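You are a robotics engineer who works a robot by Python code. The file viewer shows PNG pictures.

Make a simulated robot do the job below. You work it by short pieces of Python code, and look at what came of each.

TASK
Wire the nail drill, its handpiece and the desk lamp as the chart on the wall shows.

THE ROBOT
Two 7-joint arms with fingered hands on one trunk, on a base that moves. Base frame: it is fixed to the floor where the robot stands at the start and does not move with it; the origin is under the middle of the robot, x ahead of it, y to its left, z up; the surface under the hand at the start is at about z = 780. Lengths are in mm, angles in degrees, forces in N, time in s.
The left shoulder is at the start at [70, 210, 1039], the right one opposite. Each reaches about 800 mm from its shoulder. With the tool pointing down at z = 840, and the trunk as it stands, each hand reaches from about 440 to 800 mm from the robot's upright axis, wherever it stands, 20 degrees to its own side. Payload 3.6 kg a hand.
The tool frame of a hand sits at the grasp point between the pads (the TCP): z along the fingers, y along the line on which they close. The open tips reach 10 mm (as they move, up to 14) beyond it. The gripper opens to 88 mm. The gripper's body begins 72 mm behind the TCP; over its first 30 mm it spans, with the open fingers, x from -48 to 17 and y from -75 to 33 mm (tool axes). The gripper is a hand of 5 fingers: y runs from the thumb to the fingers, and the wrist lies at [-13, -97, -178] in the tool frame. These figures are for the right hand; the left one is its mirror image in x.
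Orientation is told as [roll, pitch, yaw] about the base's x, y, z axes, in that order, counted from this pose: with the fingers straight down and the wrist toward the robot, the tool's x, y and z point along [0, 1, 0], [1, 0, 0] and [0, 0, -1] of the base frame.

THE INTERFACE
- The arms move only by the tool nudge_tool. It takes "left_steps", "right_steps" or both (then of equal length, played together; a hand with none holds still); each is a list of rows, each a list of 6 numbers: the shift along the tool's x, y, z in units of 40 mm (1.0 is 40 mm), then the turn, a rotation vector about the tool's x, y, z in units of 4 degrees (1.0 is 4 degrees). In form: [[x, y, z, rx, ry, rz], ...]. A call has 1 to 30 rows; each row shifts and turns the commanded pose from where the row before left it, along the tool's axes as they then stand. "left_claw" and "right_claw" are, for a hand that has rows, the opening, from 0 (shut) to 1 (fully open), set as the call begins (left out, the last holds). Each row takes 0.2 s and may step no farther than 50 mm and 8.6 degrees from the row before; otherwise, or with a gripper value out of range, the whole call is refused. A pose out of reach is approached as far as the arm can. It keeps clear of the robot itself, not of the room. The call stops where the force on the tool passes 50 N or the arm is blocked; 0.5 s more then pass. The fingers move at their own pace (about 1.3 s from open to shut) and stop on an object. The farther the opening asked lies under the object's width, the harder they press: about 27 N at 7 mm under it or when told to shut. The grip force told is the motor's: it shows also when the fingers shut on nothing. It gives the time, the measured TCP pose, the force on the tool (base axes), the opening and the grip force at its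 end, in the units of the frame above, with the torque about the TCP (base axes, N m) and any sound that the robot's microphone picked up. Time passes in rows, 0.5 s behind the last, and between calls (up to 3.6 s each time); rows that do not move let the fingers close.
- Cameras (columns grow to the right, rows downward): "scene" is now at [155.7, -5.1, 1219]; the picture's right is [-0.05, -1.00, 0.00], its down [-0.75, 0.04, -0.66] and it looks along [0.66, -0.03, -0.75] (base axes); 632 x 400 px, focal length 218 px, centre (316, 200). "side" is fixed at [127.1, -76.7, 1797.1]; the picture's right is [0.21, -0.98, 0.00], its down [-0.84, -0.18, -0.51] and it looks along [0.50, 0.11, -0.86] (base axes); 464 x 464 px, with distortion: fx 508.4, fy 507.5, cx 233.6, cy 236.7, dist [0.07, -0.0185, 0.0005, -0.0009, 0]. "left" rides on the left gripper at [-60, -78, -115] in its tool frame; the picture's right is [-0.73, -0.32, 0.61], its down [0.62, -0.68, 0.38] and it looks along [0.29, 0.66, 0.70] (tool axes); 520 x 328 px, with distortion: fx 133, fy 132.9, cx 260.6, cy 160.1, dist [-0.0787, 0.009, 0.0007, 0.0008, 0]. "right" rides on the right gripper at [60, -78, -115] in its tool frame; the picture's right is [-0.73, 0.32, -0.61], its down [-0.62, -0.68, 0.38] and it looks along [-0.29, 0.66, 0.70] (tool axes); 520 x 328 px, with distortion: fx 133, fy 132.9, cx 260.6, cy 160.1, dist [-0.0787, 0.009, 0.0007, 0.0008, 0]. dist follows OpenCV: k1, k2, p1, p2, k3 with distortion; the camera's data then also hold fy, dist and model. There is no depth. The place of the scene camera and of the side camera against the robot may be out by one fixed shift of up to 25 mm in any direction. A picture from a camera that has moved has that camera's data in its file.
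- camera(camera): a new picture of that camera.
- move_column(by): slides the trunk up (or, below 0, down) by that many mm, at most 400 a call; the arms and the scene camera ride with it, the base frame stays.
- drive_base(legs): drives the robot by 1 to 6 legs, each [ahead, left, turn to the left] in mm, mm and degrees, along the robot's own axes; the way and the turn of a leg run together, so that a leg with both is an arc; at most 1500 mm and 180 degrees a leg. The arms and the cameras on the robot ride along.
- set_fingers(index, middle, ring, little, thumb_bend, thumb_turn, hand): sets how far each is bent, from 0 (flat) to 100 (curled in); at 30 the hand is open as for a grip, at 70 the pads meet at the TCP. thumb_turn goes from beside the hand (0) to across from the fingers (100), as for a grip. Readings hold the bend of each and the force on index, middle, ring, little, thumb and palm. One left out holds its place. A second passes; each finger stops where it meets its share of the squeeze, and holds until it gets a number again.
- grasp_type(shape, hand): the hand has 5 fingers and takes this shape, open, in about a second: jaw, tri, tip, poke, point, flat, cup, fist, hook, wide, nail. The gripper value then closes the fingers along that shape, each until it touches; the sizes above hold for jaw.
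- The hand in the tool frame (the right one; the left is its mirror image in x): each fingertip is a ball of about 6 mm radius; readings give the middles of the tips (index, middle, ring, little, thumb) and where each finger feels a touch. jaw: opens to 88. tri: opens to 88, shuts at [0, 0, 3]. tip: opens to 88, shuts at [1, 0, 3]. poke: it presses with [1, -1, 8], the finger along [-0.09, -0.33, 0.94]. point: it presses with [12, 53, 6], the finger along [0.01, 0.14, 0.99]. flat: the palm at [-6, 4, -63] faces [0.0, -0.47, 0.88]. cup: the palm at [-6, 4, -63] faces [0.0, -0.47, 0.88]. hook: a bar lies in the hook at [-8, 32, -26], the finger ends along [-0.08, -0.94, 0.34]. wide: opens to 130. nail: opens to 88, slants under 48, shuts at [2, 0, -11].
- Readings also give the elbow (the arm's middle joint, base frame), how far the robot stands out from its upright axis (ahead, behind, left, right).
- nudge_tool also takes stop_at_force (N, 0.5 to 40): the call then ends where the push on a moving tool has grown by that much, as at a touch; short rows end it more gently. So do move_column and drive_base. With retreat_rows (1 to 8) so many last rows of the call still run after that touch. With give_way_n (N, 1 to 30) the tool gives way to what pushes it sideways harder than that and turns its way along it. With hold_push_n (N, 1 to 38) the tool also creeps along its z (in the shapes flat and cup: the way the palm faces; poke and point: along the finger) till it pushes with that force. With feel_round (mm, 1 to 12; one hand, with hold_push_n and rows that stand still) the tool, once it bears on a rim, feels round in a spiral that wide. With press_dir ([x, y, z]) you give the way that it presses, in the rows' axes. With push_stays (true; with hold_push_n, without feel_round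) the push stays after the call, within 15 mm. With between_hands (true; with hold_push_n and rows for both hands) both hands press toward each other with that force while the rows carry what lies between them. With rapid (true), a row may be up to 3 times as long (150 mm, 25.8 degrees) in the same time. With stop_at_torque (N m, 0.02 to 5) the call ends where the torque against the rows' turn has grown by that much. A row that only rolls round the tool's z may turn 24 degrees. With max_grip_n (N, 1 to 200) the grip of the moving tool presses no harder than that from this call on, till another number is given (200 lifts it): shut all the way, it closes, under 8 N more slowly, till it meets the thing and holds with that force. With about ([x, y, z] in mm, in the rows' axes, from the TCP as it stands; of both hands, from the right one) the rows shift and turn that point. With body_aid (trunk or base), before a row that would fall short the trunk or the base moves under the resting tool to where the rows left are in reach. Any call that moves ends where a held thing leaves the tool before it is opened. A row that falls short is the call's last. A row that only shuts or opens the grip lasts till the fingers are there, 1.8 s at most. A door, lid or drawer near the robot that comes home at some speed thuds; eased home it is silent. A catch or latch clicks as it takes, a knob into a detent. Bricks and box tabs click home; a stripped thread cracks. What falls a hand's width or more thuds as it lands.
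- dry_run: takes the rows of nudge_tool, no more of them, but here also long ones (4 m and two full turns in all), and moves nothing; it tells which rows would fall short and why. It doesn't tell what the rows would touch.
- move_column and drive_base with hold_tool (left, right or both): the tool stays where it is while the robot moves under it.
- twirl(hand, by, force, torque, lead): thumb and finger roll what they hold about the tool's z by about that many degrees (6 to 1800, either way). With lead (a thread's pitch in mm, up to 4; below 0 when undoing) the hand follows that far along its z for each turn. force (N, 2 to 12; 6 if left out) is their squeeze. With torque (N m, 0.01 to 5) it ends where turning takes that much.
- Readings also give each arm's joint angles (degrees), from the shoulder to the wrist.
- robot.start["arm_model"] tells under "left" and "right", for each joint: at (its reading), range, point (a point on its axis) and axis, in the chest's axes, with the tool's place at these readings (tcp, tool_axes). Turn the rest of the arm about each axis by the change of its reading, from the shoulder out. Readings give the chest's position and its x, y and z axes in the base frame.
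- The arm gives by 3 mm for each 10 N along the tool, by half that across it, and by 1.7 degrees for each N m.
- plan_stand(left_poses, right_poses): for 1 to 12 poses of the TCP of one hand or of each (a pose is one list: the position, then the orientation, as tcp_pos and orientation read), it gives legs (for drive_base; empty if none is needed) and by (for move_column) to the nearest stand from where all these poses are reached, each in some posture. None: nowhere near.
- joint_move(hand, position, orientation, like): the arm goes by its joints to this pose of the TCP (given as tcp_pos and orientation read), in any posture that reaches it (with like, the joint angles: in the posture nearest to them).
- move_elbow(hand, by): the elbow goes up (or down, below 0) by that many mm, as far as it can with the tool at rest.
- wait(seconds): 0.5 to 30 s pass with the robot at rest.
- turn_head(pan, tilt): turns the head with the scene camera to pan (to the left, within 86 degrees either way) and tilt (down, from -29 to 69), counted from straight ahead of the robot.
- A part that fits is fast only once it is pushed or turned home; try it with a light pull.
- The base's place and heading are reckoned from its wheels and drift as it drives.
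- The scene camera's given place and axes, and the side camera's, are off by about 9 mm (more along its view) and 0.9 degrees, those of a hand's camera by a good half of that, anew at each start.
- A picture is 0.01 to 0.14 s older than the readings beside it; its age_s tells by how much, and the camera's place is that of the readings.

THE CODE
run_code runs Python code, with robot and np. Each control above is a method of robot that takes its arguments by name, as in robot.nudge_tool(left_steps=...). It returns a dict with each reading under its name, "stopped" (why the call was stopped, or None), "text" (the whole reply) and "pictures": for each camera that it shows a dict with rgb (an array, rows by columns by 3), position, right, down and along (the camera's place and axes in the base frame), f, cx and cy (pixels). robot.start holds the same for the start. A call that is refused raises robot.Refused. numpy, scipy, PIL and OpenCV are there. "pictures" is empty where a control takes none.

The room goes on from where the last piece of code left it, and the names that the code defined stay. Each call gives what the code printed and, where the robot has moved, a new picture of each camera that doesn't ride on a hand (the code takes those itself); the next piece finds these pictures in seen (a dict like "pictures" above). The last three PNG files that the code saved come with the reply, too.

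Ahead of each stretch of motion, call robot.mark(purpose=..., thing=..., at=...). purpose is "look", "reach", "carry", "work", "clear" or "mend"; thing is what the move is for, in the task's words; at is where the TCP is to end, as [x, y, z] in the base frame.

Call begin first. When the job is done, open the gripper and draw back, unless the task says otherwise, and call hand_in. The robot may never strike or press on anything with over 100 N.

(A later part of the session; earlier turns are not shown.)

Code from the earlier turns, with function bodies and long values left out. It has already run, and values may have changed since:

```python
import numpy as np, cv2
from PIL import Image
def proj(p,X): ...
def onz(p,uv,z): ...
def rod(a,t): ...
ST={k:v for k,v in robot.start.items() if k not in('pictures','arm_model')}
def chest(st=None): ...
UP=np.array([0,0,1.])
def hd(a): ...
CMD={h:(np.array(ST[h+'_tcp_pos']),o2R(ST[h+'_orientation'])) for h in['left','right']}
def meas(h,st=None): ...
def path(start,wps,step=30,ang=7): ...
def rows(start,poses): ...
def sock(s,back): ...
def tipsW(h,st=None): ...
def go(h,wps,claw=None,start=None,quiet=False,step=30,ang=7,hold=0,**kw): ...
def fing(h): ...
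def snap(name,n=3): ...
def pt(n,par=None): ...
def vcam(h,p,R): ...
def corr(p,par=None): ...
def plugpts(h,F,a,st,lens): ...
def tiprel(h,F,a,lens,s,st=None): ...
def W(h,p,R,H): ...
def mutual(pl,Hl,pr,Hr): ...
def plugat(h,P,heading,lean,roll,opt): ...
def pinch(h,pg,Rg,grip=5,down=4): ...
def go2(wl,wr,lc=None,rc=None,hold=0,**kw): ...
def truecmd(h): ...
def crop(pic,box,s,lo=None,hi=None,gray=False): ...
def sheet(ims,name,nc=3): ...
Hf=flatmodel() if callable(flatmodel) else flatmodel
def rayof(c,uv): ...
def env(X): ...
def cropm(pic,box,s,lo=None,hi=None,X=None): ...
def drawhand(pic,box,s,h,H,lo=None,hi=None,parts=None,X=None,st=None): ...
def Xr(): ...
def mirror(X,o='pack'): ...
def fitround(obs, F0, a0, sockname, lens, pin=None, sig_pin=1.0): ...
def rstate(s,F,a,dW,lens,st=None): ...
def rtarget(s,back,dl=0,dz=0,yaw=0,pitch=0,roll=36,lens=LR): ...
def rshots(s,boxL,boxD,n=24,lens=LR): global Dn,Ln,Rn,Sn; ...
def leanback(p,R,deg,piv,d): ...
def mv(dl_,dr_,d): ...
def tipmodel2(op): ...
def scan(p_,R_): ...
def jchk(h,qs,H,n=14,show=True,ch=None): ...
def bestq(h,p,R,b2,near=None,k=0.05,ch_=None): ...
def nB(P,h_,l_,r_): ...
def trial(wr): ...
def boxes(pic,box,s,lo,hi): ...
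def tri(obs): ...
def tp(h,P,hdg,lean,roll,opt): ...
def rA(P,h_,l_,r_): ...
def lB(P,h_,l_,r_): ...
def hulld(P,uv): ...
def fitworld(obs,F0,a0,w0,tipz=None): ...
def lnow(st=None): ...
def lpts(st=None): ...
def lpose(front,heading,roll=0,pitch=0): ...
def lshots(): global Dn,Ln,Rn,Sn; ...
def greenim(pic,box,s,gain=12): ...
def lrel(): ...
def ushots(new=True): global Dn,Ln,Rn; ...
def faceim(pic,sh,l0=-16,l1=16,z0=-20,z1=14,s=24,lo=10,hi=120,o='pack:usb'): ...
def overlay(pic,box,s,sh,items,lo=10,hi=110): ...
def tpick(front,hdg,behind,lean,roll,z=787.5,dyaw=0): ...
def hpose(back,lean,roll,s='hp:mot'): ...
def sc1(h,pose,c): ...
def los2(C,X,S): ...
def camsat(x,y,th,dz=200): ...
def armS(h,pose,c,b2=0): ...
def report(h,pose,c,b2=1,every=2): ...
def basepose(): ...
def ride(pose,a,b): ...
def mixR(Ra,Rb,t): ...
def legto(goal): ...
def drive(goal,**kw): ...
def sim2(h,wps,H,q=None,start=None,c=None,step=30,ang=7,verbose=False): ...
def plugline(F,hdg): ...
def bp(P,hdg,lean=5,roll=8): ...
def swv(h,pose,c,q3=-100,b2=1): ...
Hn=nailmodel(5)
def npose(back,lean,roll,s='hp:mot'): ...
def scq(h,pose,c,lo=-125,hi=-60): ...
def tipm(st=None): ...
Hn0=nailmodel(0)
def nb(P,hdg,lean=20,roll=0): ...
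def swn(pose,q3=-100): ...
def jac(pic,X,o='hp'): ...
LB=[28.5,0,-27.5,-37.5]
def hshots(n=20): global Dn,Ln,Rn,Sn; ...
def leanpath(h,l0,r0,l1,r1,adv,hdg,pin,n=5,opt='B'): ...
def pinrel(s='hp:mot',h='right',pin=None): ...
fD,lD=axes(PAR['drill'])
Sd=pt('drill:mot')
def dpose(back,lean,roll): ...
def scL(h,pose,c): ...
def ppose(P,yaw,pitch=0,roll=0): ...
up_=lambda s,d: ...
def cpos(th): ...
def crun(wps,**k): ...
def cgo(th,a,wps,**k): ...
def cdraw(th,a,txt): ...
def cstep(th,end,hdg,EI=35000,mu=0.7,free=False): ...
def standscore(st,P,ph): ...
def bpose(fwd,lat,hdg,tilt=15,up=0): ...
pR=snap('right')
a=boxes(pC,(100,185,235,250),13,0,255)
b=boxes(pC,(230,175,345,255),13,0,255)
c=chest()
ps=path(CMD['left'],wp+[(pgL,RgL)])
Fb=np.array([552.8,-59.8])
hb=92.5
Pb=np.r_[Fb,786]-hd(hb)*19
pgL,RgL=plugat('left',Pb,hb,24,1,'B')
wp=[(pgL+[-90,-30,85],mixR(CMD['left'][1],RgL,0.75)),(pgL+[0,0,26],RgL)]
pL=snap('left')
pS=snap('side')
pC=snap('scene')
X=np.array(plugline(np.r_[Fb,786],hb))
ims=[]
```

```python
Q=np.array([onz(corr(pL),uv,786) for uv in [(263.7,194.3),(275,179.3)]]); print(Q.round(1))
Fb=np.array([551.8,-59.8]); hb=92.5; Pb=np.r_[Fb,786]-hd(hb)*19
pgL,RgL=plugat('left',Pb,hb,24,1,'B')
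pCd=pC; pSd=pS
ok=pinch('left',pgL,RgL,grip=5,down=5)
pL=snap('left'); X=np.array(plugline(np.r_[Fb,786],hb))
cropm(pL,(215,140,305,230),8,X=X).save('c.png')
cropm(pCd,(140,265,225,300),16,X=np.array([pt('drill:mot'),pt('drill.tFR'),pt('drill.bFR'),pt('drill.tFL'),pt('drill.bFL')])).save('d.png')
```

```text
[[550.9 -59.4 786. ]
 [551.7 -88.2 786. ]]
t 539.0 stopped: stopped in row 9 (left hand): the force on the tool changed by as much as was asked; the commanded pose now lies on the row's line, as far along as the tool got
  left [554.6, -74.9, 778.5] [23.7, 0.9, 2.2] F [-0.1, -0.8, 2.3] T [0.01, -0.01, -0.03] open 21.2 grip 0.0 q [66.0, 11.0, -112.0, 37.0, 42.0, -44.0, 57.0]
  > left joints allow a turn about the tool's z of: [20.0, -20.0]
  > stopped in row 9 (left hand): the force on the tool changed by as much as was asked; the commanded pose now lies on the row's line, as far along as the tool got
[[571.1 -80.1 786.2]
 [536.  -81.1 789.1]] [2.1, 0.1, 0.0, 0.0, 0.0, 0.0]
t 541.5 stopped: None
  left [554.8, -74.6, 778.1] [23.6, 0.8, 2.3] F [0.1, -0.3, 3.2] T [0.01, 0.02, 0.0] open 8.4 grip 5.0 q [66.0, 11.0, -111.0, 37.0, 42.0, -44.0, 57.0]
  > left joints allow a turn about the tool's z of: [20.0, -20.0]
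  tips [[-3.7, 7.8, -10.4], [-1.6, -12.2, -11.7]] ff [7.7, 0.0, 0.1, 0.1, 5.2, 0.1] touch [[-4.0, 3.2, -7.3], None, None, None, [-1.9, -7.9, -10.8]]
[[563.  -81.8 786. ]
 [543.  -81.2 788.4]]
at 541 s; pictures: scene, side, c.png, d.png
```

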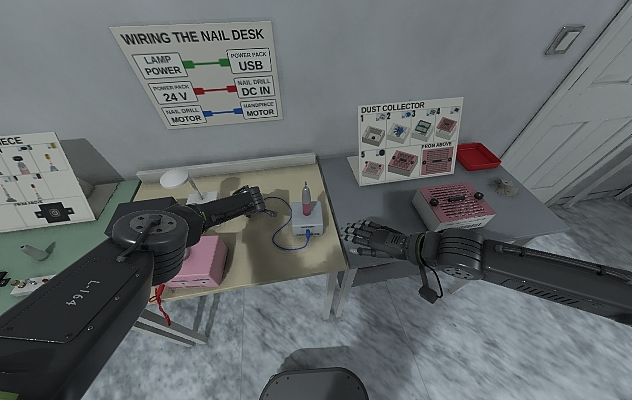

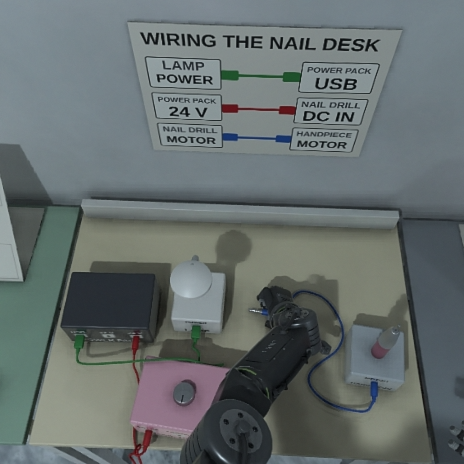

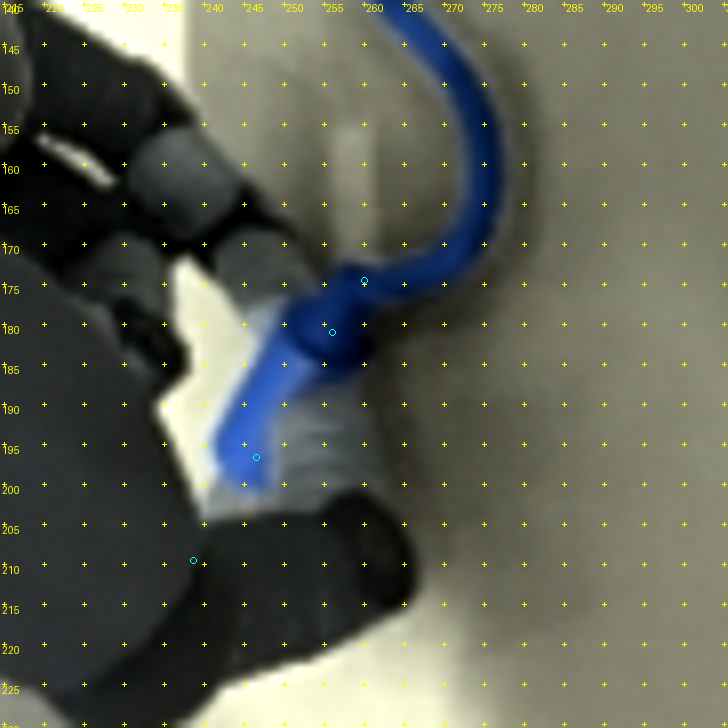

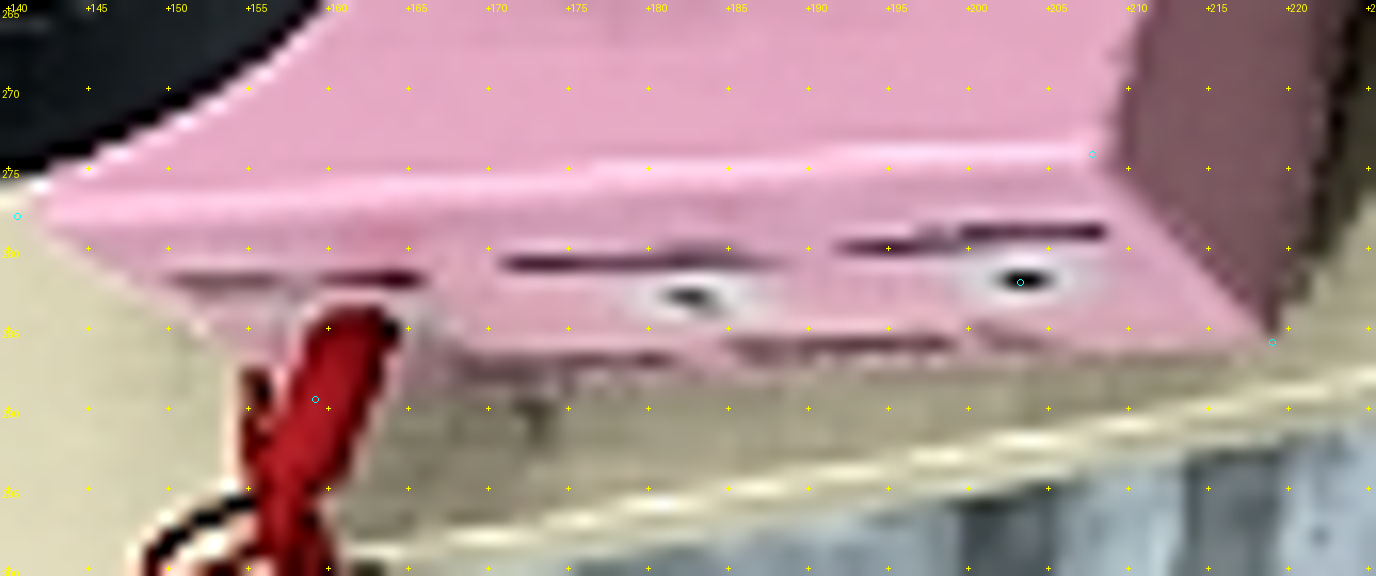

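```python
CMD['left']=(truecmd('left'),CMD['left'][1]); p0,R0=CMD['left']; c=chest()
lb=lambda P,hdg,lean=24,roll=0: plugat('left',P,hdg,lean,roll,'B')
up=(p0+[0,0,26],R0)
wp=[(*up,7,5),(*lb([450,-112,830],72,24,2),18,5),(*lb([330,-118,835],45,24,6),18,5),(*lb([225,-85,830],18,25,12),18,5),(*dpose(80,26,15),16,5)]
q=sim2('left',wp,Hn0,verbose=True)
ps=path(CMD['left'],wp); print(len(ps))
tipT=R0.T@(np.r_[Fb,786]+hd(hb)*28.5-p0)
print(min(min(v[0] for k,v in env((p_+R_@tipT)[None]).items() if k!='desk') for p_,R_ in ps[4:]))
q=sim2('left',[dpose(50,27,15),dpose(40,28,15),dpose(36,45,22),dpose(20,45,22)],Hn0,q=q,start=ps[-1],verbose=True)
```

```text
((46, 'hp', 'cam'), [554, -74, 784], 34, [67, 11, -111, 38, 42, -44, 56])
((49, 'hp', 'cam'), [554, -74, 790], 35, [68, 13, -111, 40, 42, -46, 57])
((53, 'hp', 'cam'), [554, -74, 797], 34, [69, 14, -111, 43, 42, -47, 57])
((57, 'hp', 'cam'), [554, -74, 803], 33, [70, 15, -111, 45, 42, -48, 58])
((59, 'hp', 'cam'), [537, -79, 806], 31, [72, 19, -113, 56, 38, -50, 61])
((63, 'hp', 'cam'), [520, -84, 809], 30, [73, 23, -114, 64, 35, -51, 63])
((72, 'hp', 'cam'), [503, -90, 812], 29, [74, 26, -115, 72, 32, -52, 65])
((75, 'drill', 'thumb'), [486, -95, 815], 28, [75, 29, -116, 78, 30, -53, 65])
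((67, 'drill', 'thumb'), [469, -100, 818], 28, [75, 31, -117, 84, 27, -53, 66])
((62, 'drill', 'thumb'), [452, -105, 821], 27, [76, 33, -118, 89, 25, -54, 66])
((57, 'drill', 'thumb'), [435, -106, 821], 28, [77, 36, -119, 94, 23, -53, 65])
((55, 'drill', 'thumb'), [418, -107, 822], 27, [77, 38, -120, 98, 21, -52, 64])
((54, 'drill', 'thumb'), [401, -108, 823], 26, [78, 40, -121, 102, 19, -52, 62])
((52, 'drill', 'thumb'), [385, -109, 824], 24, [78, 42, -123, 106, 17, -51, 61])
((51, 'drill', 'thumb'), [368, -110, 824], 23, [79, 44, -124, 109, 15, -50, 59])
((50, 'drill', 'thumb'), [351, -111, 825], 21, [79, 46, -126, 112, 13, -49, 57])
((48, 'drill', 'thumb'), [334, -112, 826], 20, [80, 47, -127, 115, 11, -48, 55])
((41, 'drill', 'thumb'), [317, -107, 825], 17, [80, 50, -130, 118, 9, -46, 53])
((34, 'drill', 'thumb'), [300, -102, 824], 15, [81, 52, -132, 120, 7, -44, 49])
((31, 'drill', 'thumb'), [283, -97, 823], 12, [82, 54, -135, 123, 5, -42, 46])
((35, 'drill', 'thumb'), [265, -91, 823], 10, [83, 56, -137, 125, 3, -40, 43])
((43, 'drill', 'little'), [248, -86, 822], 7, [84, 58, -140, 127, 1, -38, 39])
((49, 'drill', 'little'), [231, -81, 821], 4, [86, 60, -143, 128, -1, -36, 35])
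((46, 'drill', 'little'), [226, -68, 819], 2, [87, 63, -145, 128, -1, -32, 30])
((43, 'drill', 'little'), [220, -54, 817], 2, [87, 67, -145, 127, 1, -28, 23])
((43, 'drill', 'little'), [215, -41, 816], 2, [87, 70, -145, 126, 4, -24, 14])
((47, 'drill', 'little'), [210, -28, 814], 2, [87, 74, -145, 125, 9, -21, 4])
((52, 'drill', 'little'), [204, -14, 812], 2, [87, 77, -145, 124, 17, -18, -9])
28
19.584651730747385
((38, 'drill', 'little'), [220, -14, 812], 2, [88, 75, -145, 122, 18, -17, -8])
((23, 'drill', 'little'), [235, -13, 812], 3, [89, 73, -144, 120, 20, -16, -8])
((14, 'drill', 'little'), [245, -12, 812], 4, [88, 72, -143, 119, 19, -15, -8])
((16, 'drill', 'little'), [247, -12, 813], 13, [79, 75, -134, 120, 8, -19, -5])
((19, 'drill', 'little'), [249, -12, 814], 20, [70, 76, -127, 121, -5, -22, 0])
((22, 'drill', 'little'), [251, -12, 815], 22, [64, 76, -122, 122, -17, -25, 5])
((6, 'drill', 'little'), [267, -11, 815], 24, [66, 75, -122, 120, -14, -24, 3])
at 541 s; pictures: scene, side
```

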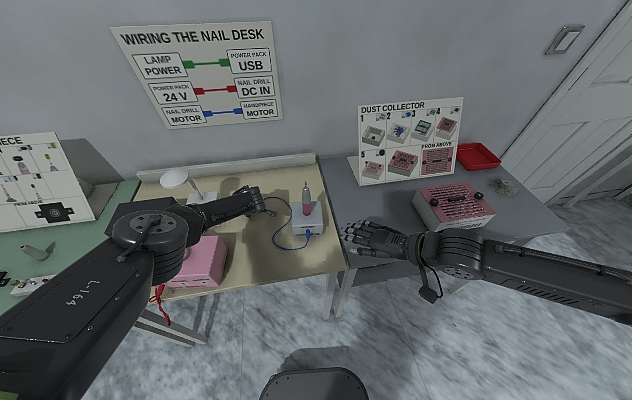

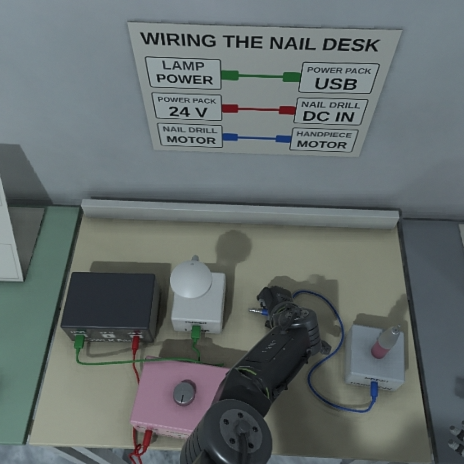

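```python
for pose in (lb([225,-85,830],18,25,12),dpose(80,26,15),dpose(80,26,25),dpose(45,28,20),dpose(20,45,22)):
    print(pose[0].round()); report('left',pose,c,1,3)
print(robot.dry_run(left_steps=rows(CMD['left'],ps))['text'][:200])
print([ (j['range']) for j in robot.start['arm_model']['left']['joints']] if 'joints' in robot.start['arm_model']['left'] else robot.start['arm_model']['left'].keys())
```

```text
[231. -81. 821.]
    [-22   9   5 128  30 -78 -83] elbow [-136  -53  950] 3 (143, 'drill')
    [-23  20   0 128  32 -73 -73] elbow [-135   -1  964] 8 (143, 'drill')
    [-22  30  -6 128  34 -67 -63] elbow [-125   48  983] 14 (143, 'drill')
    [-20  41 -14 128  34 -61 -53] elbow [-108   91 1009] 16 (143, 'drill')
    [-15  51 -23 128  33 -54 -42] elbow [ -83  128 1038] 16 (143, 'drill')
    [ -6  60 -36 128  30 -49 -30] elbow [ -51  156 1071] 16 (143, 'drill')
    [ 11  67 -57 128  25 -44 -16] elbow [ -15  174 1106] 16 (143, 'drill')
    [ 39  70 -89 128  19 -39  -1] elbow [  25  182 1141] 16 (143, 'drill')
    [  68   68 -122  128   10  -37   16] elbow [  66  178 1175] 16 (143, 'drill')
    [  86   60 -143  128   -1  -36   35] elbow [ 107  164 1206] 4 (143, 'drill')
[204. -14. 812.]
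    [ -28   22   13  124   49  -76 -100] elbow [-156   18  979] 5 (147, 'drill')
    [-30  33   8 124  52 -68 -93] elbow [-156   64 1005] 13 (147, 'drill')
    [-31  43   3 124  54 -59 -86] elbow [-146  105 1035] 20 (147, 'drill')
    [-31  53  -3 124  55 -50 -78] elbow [-127  141 1068] 20 (147, 'drill')
    [-29  64 -11 124  54 -42 -70] elbow [-101  169 1103] 20 (147, 'drill')
    [-20  73 -25 124  51 -33 -59] elbow [ -68  189 1139] 20 (147, 'drill')
    [ 13  81 -64 124  43 -25 -44] elbow [ -29  199 1173] 20 (147, 'drill')
    [  76   79 -132  124   25  -19  -19] elbow [  12  199 1204] 15 (147, 'drill')
[204. -13. 813.]
    [-27  21   9 127  35 -78 -97] elbow [-154   11  975] 3 (152, 'drill')
    [-28  32   3 127  38 -72 -88] elbow [-150   58  999] 9 (152, 'drill')
    [-28  42  -2 127  39 -65 -78] elbow [-137  101 1027] 16 (152, 'drill')
    [-27  53  -9 127  39 -58 -69] elbow [-116  138 1060] 17 (152, 'drill')
    [-22  63 -19 127  38 -51 -58] elbow [ -87  167 1094] 17 (152, 'drill')
    [ -9  72 -37 127  35 -45 -46] elbow [ -52  186 1129] 17 (152, 'drill')
    [ 27  78 -77 127  29 -39 -32] elbow [ -13  196 1164] 17 (151, 'drill')
    [  73   76 -129  127   21  -34  -16] elbow [  30  194 1196] 17 (151, 'drill')
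[240. -12. 812.]
    [ 88 -18 143 121 -43 -76 132] elbow [ 253 -165 1208] 4 (128, 'drill')
    [-21  23   9 121  42 -77 -99] elbow [-126   21  970] 4 (128, 'drill')
    [-22  33   3 121  45 -69 -91] elbow [-123   66  994] 12 (128, 'drill')
    [-22  44  -3 121  48 -61 -82] elbow [-113  107 1024] 20 (128, 'drill')
    [-20  54 -11 121  48 -53 -74] elbow [ -94  141 1057] 23 (128, 'drill')
    [-15  64 -22 121  48 -45 -65] elbow [ -69  168 1093] 23 (128, 'drill')
    [  0  72 -42 121  45 -38 -53] elbow [ -37  186 1129] 23 (128, 'drill')
    [ 35  77 -82 121  39 -31 -39] elbow [  -1  194 1165] 23 (128, 'drill')
    [  76   74 -128  121   27  -25  -20] elbow [  38  192 1198] 19 (128, 'drill')
[267. -11. 815.]
    [ -19    1   22  120   40  -75 -133] elbow [-121  -88  943] 4 (124, 'drill')
    [ -22   11   16  120   43  -68 -124] elbow [-137  -40  953] 13 (124, 'drill')
    [ -25   20   10  120   45  -61 -116] elbow [-144    7  970] 20 (124, 'drill')
    [ -26   31    4  120   46  -53 -107] elbow [-142   53  992] 24 (124, 'drill')
    [-26  41  -2 120  45 -46 -97] elbow [-132   95 1019] 24 (124, 'drill')
    [-25  51  -9 120  42 -38 -86] elbow [-113  131 1050] 24 (124, 'drill')
    [-20  61 -20 120  36 -32 -71] elbow [ -87  160 1082] 24 (124, 'drill')
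    [ -9  70 -36 120  25 -26 -52] elbow [ -55  181 1116] 24 (124, 'drill')
    [ 18  76 -69 120   8 -23 -28] elbow [ -17  192 1148] 24 (124, 'drill')
    [  60   75 -116  120  -11  -24   -1] elbow [  24  193 1179] 24 (124, 'drill')
every row is in reach
left fingertips at the last pose, as now bent (base frame): [[197.0, -25.0, 818.0], [190.0, -26.0, 856.0], [200.0, -26.0, 868.0], [207.0, -27.0, 876.0], [196.0, -5.0, 825.0]]
dict_keys(['at', 'range', 'point', 'axis', 'slides', 'tcp', 'tool_axes'])
at 541 s; pictures: scene, side
```

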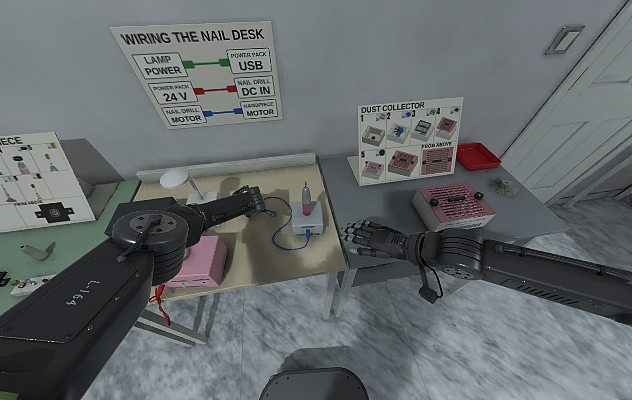

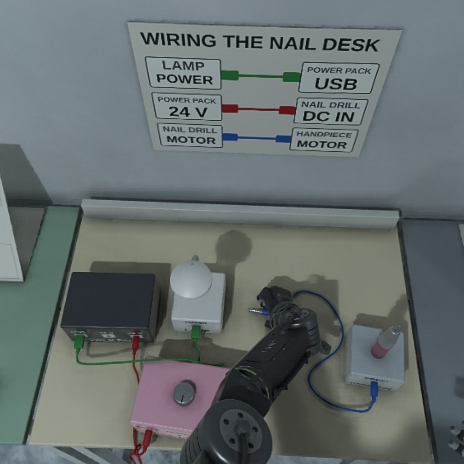

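```python
robot.mark(purpose='carry',thing='blue plug',at=[float(v) for v in dpose(62,26,20)[0]])
wp=[(*up,7,5),(*lb([450,-112,830],72,24,2),18,5),(*lb([330,-118,835],45,24,8),18,5)]
r=go('left',wp,max_grip_n=6); fing('left')
pL=snap('left'); pS=snap('side'); pC=snap('scene'); pR=snap('right')
sheet([crop(pL,(215,140,305,230),7),crop(pC,(180,190,330,300),6)],'c.png',2)
```

```text
t 545.3 stopped: None
  left [333.6, -113.8, 824.6] [24.2, 8.1, -44.8] F [0.0, 0.0, -0.7] T [0.04, -0.04, -0.01] open 7.7 grip 2.8 q [78.0, 48.0, -125.0, 116.0, 15.0, -50.0, 51.0]
  > left joints allow a turn about the tool's z of: [40.0, -30.0]
  tips [[-2.6, 9.9, -10.2], [-3.0, -13.3, -11.2]] ff [2.7, 0.0, 0.0, 0.0, 2.7, 0.0] touch [[-3.1, 5.0, -10.7], None, None, None, [-3.7, -8.1, -9.7]]
at 545 s; pictures: scene, side, c.png
```

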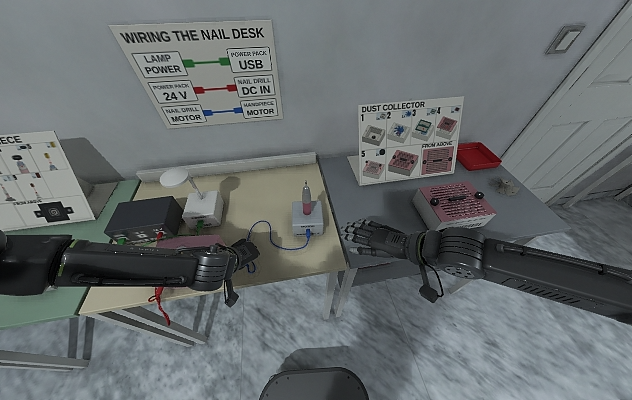

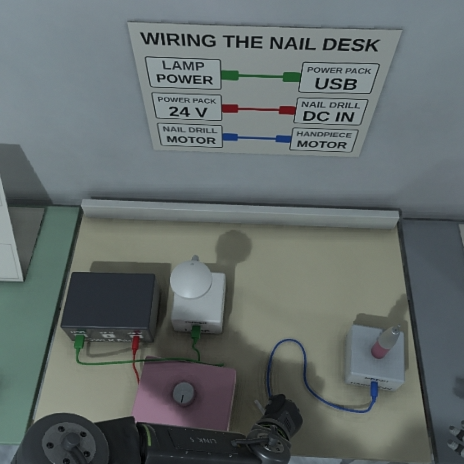

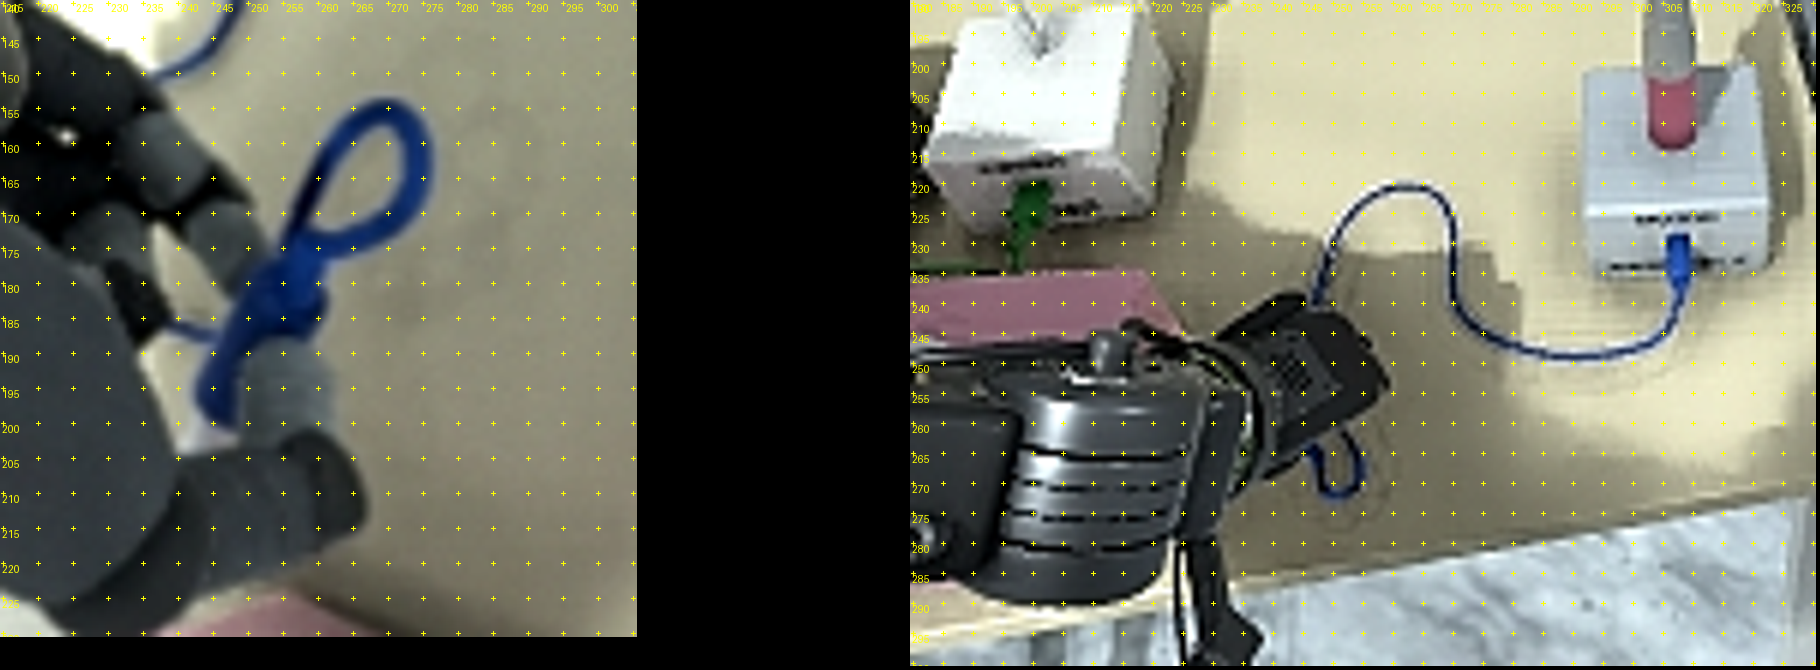

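```python
c=chest(); SL,_=W('left',*dpose(54,26,20),Hn0)
for fwd in (60,70,80):
  for hdg in (65,75,85):
    pose=bpose(fwd,-52,hdg); v=vcam('right',*pose); C=v['position']; X=sock('drill:mot',3)
    print(fwd,hdg,'cam',(C-Sd).round(),'uv',proj(v,[X])[0].round(),'los',los2(C,X,SL),los2(C,X,W('right',*pose,Hf)[0]),'mut',[mutual(p_,Hn0,pose,Hf)[0] for p_ in(dpose(40,27,20),dpose(19,45,22))],'mar',scq('right',pose,c,-125,-40))
print(pt('drill.tFR')-Sd)
```

```text
60 65 cam [ -80. -133.  106.] uv [233. 141.] los 7 -4 mut [8, 9] mar 24
60 75 cam [ -54. -155.  106.] uv [233. 135.] los 14 -4 mut [18, 15] mar 25
60 85 cam [ -24. -173.  106.] uv [235. 131.] los 21 -4 mut [25, 21] mar 25
70 65 cam [ -70. -132.  106.] uv [227. 138.] los 8 -4 mut [17, 16] mar 24
70 75 cam [ -44. -155.  106.] uv [228. 131.] los 16 -4 mut [27, 23] mar 25
70 85 cam [ -14. -172.  106.] uv [229. 126.] los 22 -4 mut [35, 29] mar 24
80 65 cam [ -60. -132.  106.] uv [221. 134.] los 10 -4 mut [25, 25] mar 23
80 75 cam [ -34. -154.  106.] uv [221. 127.] los 18 -4 mut [37, 30] mar 24
80 85 cam [  -4. -172.  106.] uv [224. 121.] los 24 -4 mut [44, 37] mar 23
[  3.60400402 -28.32406036  46.34021283]
at 545 s; pictures: none, as the robot has not moved
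```

```python
BH=bpose(72,-52,73,up=12)
wl=[(*lb([228,-88,830],18,25,15),17,5),(*dpose(76,26,20),15,5),(*dpose(68,26,20),8,5)]
wr=[(BH[0]+[-10,-130,35],mixR(CMD['right'][1],BH[1],0.6),24,5),(BH[0]+[0,-20,8],BH[1],22,5),(*BH,12,5)]
Pl=path(CMD['left'],wl); Pr=path(CMD['right'],wr); print(len(Pl),len(Pr))
n=max(len(Pl),len(Pr)); print([mutual(Pl[min(i,len(Pl)-1)],Hn0,Pr[min(i,len(Pr)-1)],Hf)[0] for i in range(n)])
q=sim2('right',wr,Hf); q=sim2('left',wl,Hn0)
print(min(min(v[0] for k,v in env((p_+R_@tipT)[None]).items() if k!='desk') for p_,R_ in Pl))
```

```text
14 19
[206, 190, 176, 162, 150, 141, 132, 126, 120, 113, 107, 104, 102, 85, 74, 66, 61, 59, 56]
n 19 min clear ((12, 'drill', 'middle'), [322, -84, 848]) min margin (14, [42, 68, -73, 130, 44, -31, 14]) end [49, 2, -83, 79, 39, -37, 7]
n 14 min clear ((32, 'drill', 'thumb'), [277, -96, 823]) min margin (2, [88, 63, -145, 128, 6, -34, 22]) end [89, 73, -145, 125, 19, -24, -9]
17.596613746929336
at 545 s; pictures: none, as the robot has not moved
```

```python
robot.mark(purpose='carry',thing='blue plug',at=[float(v) for v in wl[-1][0]])
r=go2(wl,wr,hold=1,max_grip_n=6); fing('left')
pL=snap('left'); pS=snap('side'); pC=snap('scene'); pR=snap('right')
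def views(name='c.png',X=None):
    ims=[]
    for p_,w,s in ((pR,32,10),(pL,45,7),(pC,20,16),(pS,20,16)):
        m=proj(corr(p_),[sock('drill:mot',22)])[0].astype(int); H_,W_=p_['rgb'].shape[:2]; m=np.clip(m,w,[W_-w-1,H_-w-1])
        ims.append(cropm(p_,(m[0]-w,m[1]-w,m[0]+w,m[1]+w),s,X=X))
    sheet(ims,name,2)
pm,Rm=meas('left'); Fh=R0.T@(np.r_[Fb,786]-meas('left',pLst)[0]) if 'pLst' in globals() else R0.T@(np.r_[Fb,786]-np.array([554.8,-74.6,778.1])); ah=R0.T@hd(hb)
views(X=np.array(plugpts('left',Fh,ah,ST,LB)+[Sd])); print(tiprel('left',Fh,ah,LB,'drill:mot'))
```

```text
t 550.3 stopped: None
  left [214.7, -13.1, 811.6] [25.9, 20.2, -86.9] F [-0.2, 0.5, -0.6] T [-0.01, -0.02, -0.02] open 7.7 grip 3.3 q [72.0, 77.0, -126.0, 125.0, 25.0, -28.0, -19.0]
  right [323.8, -83.5, 847.7] [-4.3, -12.8, 74.8] F [-0.2, -0.1, -0.4] T [-0.01, 0.0, 0.06] open 0.1 grip 0.0 q [48.0, 2.0, -83.0, 79.0, 38.0, -37.0, 7.0]
  > left joints allow a turn about the tool's z of: [110.0, -190.0]
  > right joints allow a turn about the tool's z of: [40.0, -70.0]
  tips [[-2.6, 9.9, -10.2], [-2.5, -13.0, -11.7]] ff [2.6, 0.0, 0.0, 0.1, 2.6, 0.0] touch [[-2.8, 4.9, -10.1], None, None, None, [-3.0, -9.2, -10.7]]
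[-19.4   2.3   0.8]
at 550 s; pictures: scene, side, c.png
```

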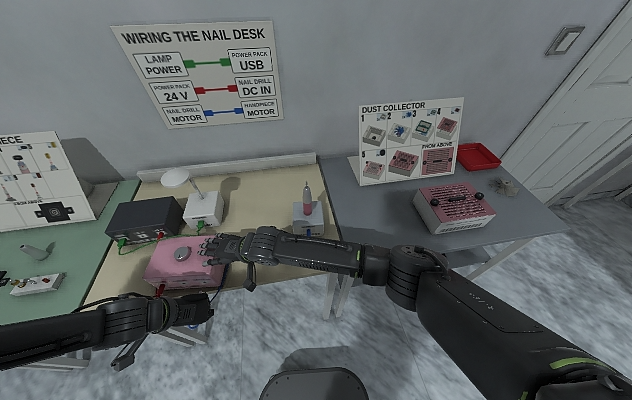

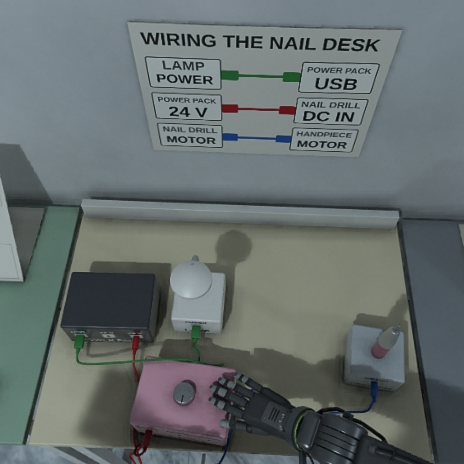

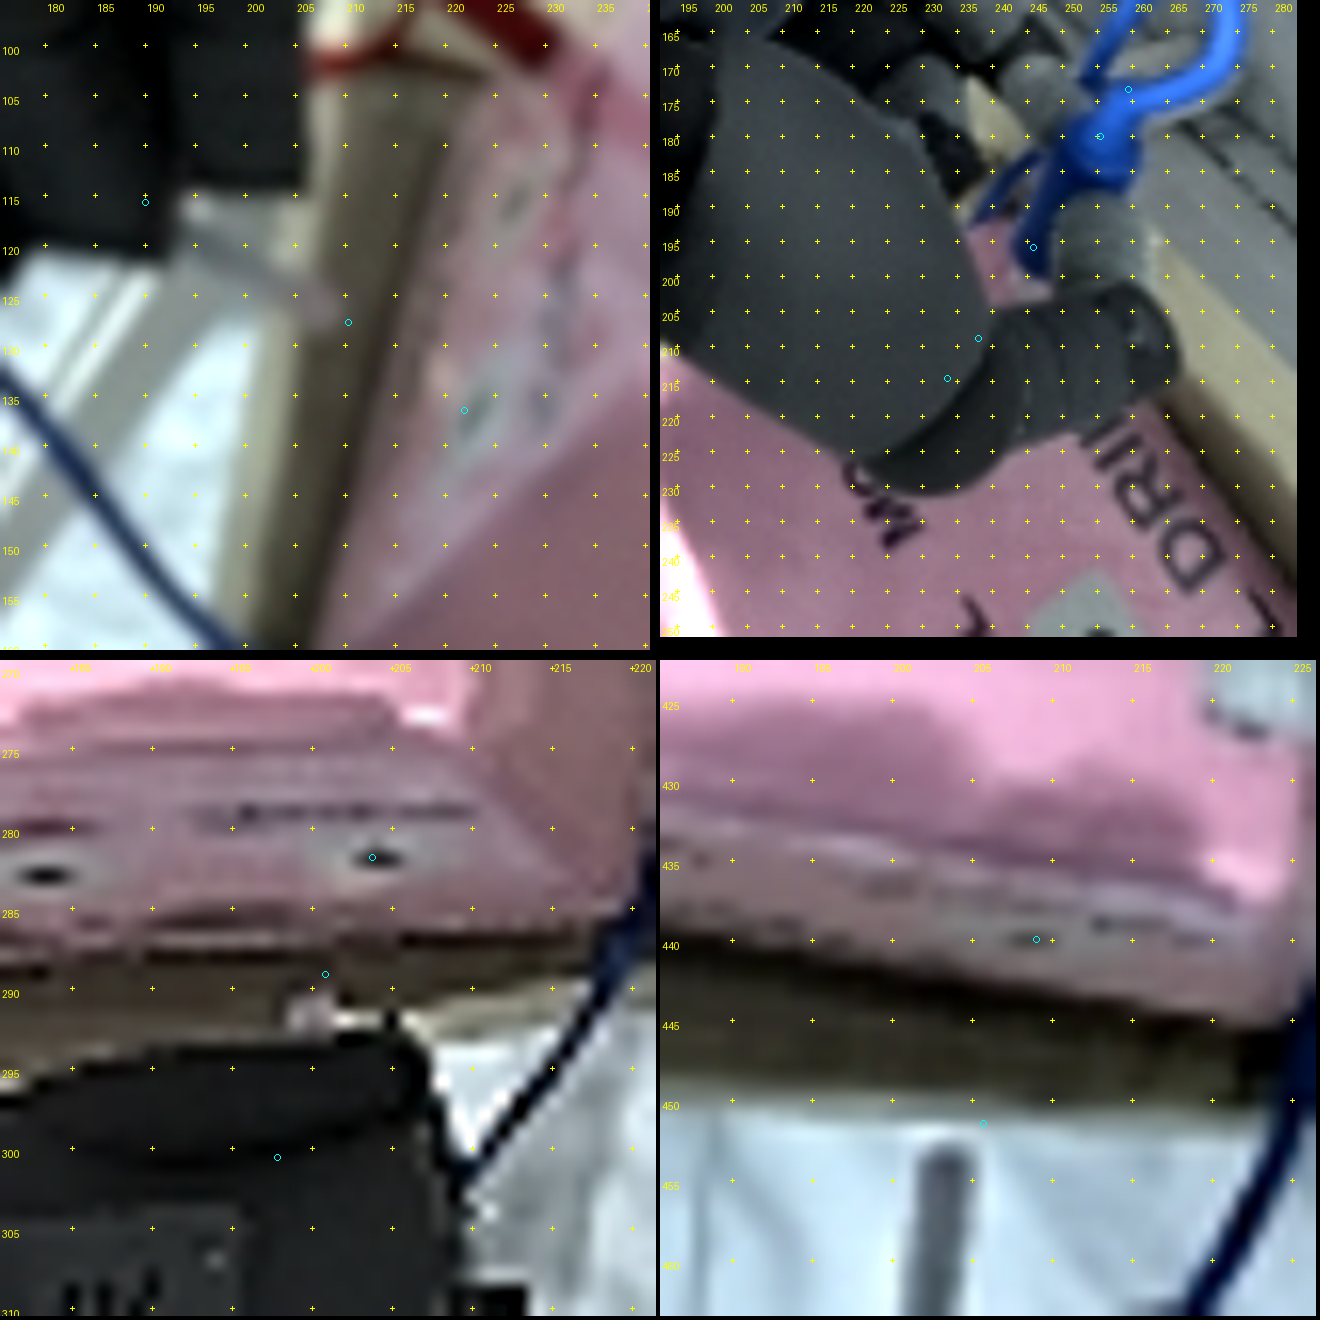

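```python
BP=bpose(72,-52,73,up=3)
robot.mark(purpose='work',thing='nail drill',at=[float(v) for v in BP[0]])
r=go('right',[(*BP,5,5)],hold=7,hold_push_n=20,press_dir=[float(v) for v in CMD['right'][1].T@-UP],push_stays=True); fing('right'); print(tipsW('right').round())
pL=snap('left',5); pS=snap('side',5); pC=snap('scene',5); pR=snap('right',5)
def views(name='c.png',X=None,back=12):
    ims=[]
    for p_,w,s in ((pR,22,14),(pC,12,26),(pS,14,22)):
        m=proj(corr(p_),[sock('drill:mot',back)])[0].astype(int); H_,W_=p_['rgb'].shape[:2]; m=np.clip(m,w,[W_-w-1,H_-w-1])
        ims.append(cropm(p_,(m[0]-w,m[1]-w,m[0]+w,m[1]+w),s,X=X))
    sheet(ims,name,3)
views(X=np.array(plugpts('left',Fh,ah,ST,LB)+[Sd]),back=20)
for p_ in(pR,pC,pS): print(jac(p_,sock('drill:mot',10),'drill').round(2).tolist())
```

```text
t 552.8 stopped: None
  right [323.9, -82.8, 826.6] [-4.3, -15.9, 74.7] F [0.2, -2.2, 18.0] T [1.5, -0.27, -0.08] open 0.1 grip 0.1 q [46.0, 2.0, -83.0, 75.0, 38.0, -30.0, 5.0]
  > right joints allow a turn about the tool's z of: [40.0, -10.0]
  tips [[9.8, 84.6, -25.2], [33.5, 47.1, -39.2]] ff [8.5, 8.1, 1.2, 0.0, 0.5, 0.0] touch [[10.0, 83.5, -21.2], [-9.6, 92.0, -18.3], [-27.0, 80.9, -19.2], None, [35.5, 46.1, -33.6]]
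[[332.  -8. 873.]
 [353.  -4. 873.]
 [367. -19. 873.]
 [380. -44. 875.]
 [298. -39. 875.]]
[[0.64, 0.09, 0.45], [0.44, -0.43, -0.49]]
[[0.1, -0.38, -0.14], [-0.38, 0.02, -0.13]]
[[0.1, -0.55, -0.02], [-0.61, -0.09, -0.09]]
at 553 s; pictures: scene, side, c.png
```

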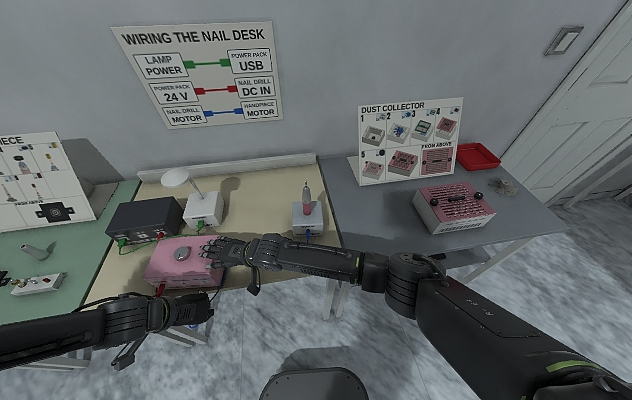

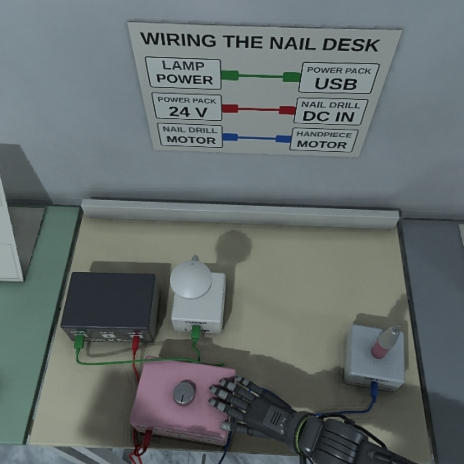

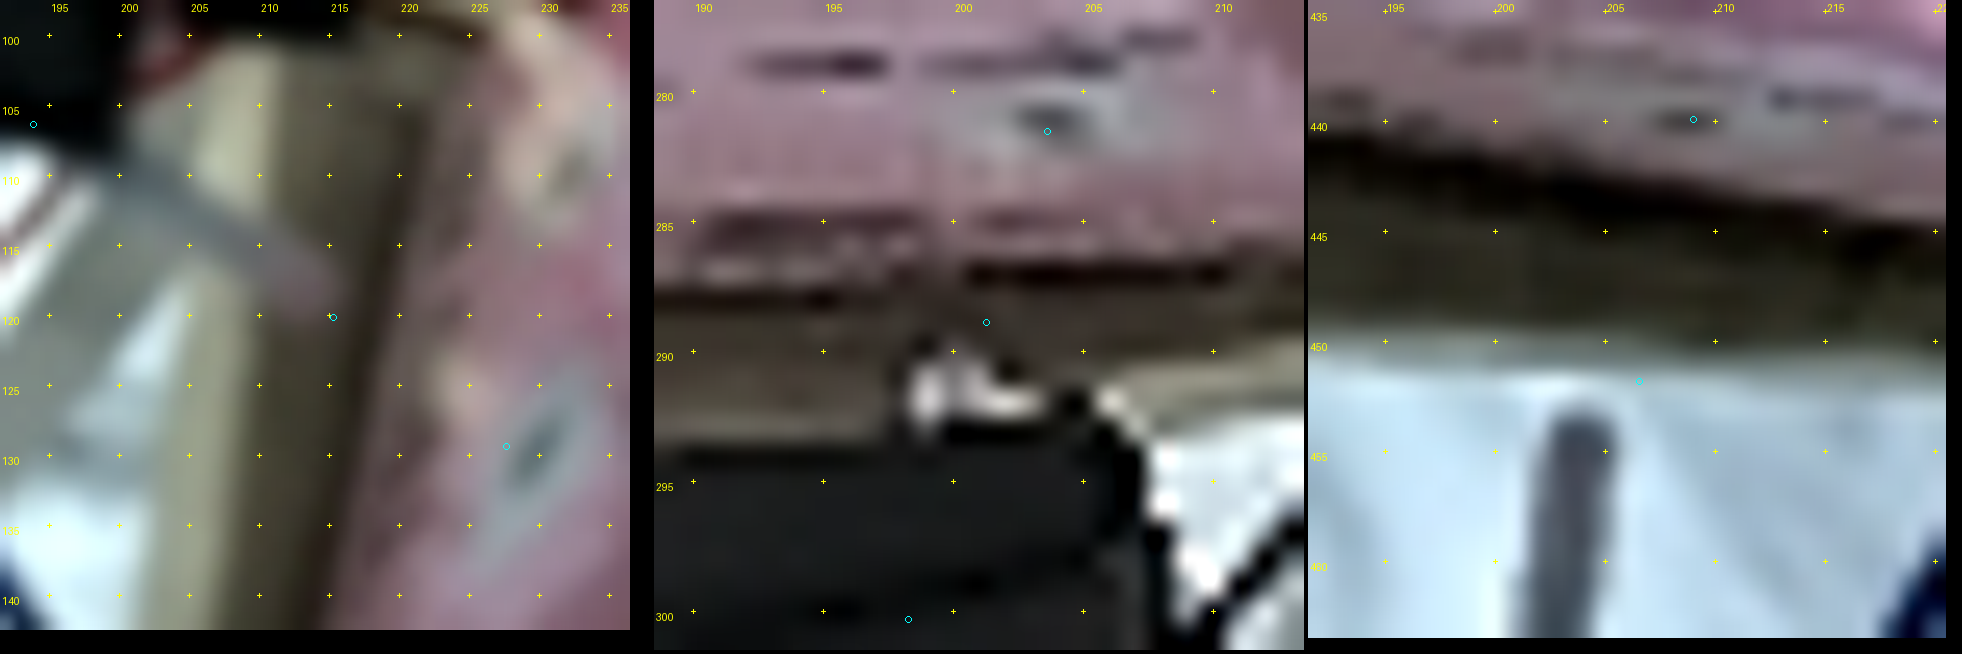

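```python
def solve(obs_,back=10):
    A=np.vstack([jac(p_,sock('drill:mot',back),'drill')*w for p_,t,s,w in obs_]); b=np.concatenate([(np.array(t)-s)*w for p_,t,s,w in obs_])
    x=np.linalg.lstsq(A,b,rcond=None)[0]; return x.round(1),(A@x-b).round(2)
print(solve([(pR,(214.6,119.3),(229.3,130.0),1),(pC,(200,290.2),(203.7,281.2),0.6),(pS,(204.1,453.1),(208.7,440),1)]))
g=pS.get('rgbf',pS['rgb']).mean(2); vs=np.arange(455,464); us=[]
for v in vs:
    row=g[v,198:210]; w=np.clip(np.percentile(row,75)-row-15,0,None); us.append((w*np.arange(198,210)).sum()/w.sum())
k=np.polyfit(vs,us,1); print(k,np.polyval(k,453))
J=jac(pS,sock('drill:mot',30),'drill'); print('heading off',np.degrees((J[0,0]-k[0]*J[1,0])/(k[0]*J[1,1]-J[0,1])))
J=jac(pR,sock('drill:mot',33),'drill'); print(J.round(2), J[1,0]/J[0,0])
crop(pR,(165,85,240,140),16).save('c.png')
```

```text
(array([-22.1,   4.3,  -1.9]), array([-0.  ,  0.01,  0.05, -0.22, -0.05,  0.08]))
[ -0.13657553 266.00063842] 204.1319254606442
heading off 2.11706745275924
[[ 0.73  0.16  0.43]
 [ 0.5  -0.41 -0.55]] 0.683984950311754
at 553 s; pictures: c.png
```

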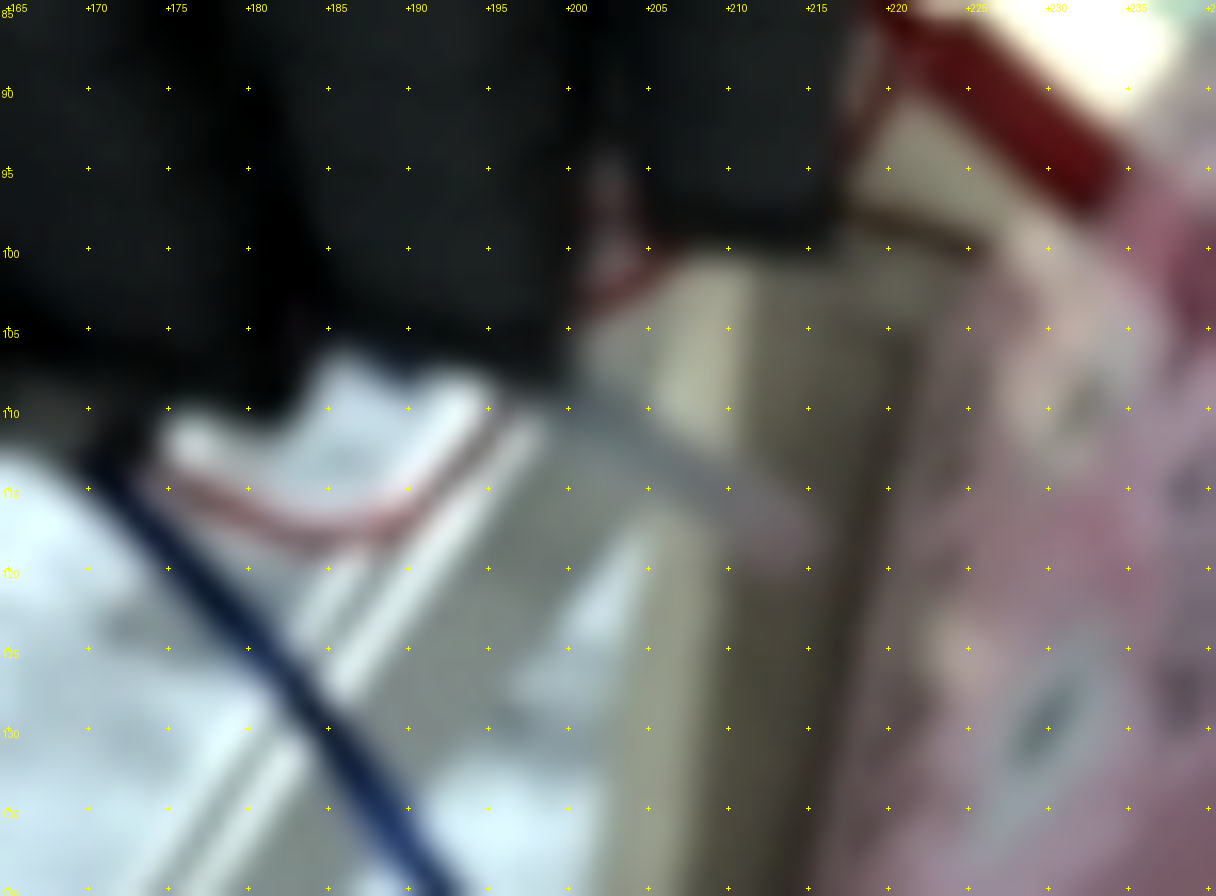

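```python
pm,Rm=meas('left'); tipW=Sd+fD*-22.1+lD*4.3+UP*-1.9; tipT=Rm.T@(tipW-pm)
p0,R0=CMD['left']; dR=rod(UP,np.radians(-2)); R1=dR@R0; t0_=p0+R0@tipT
t1=t0_+fD*18-lD*4.3+UP*1.9
robot.mark(purpose='work',thing='blue plug',at=[float(v) for v in t1-R1@tipT])
r=go('left',[(t0_+fD*10-lD*4+UP*1.8-R1@tipT,R1,6,2),(t1-R1@tipT,R1,4,2)],hold=1,stop_at_force=2,max_grip_n=6)
pm,Rm=meas('left'); X=pm+Rm@tipT-Sd; print(np.round([X@fD,X@lD,X[2]],1),pinrel('drill:mot','left'))
pS=snap('side',5); pC=snap('scene',5); pR=snap('right',5)
views(X=None,back=8)
```

```text
t 555.5 stopped: None
  left [233.4, -16.1, 814.1] [26.1, 20.2, -89.0] F [0.9, -0.1, 0.0] T [0.03, 0.0, 0.01] open 7.7 grip 3.3 q [70.0, 75.0, -122.0, 122.0, 34.0, -27.0, -28.0]
  > left joints allow a turn about the tool's z of: [120.0, -100.0]
[-3.2  0.4  1. ] ('pinch', array([-51.1,  -2.3,   2.1]), 'F', array([ 0.9, -0.1,  0. ]))
at 556 s; pictures: scene, side, c.png
```

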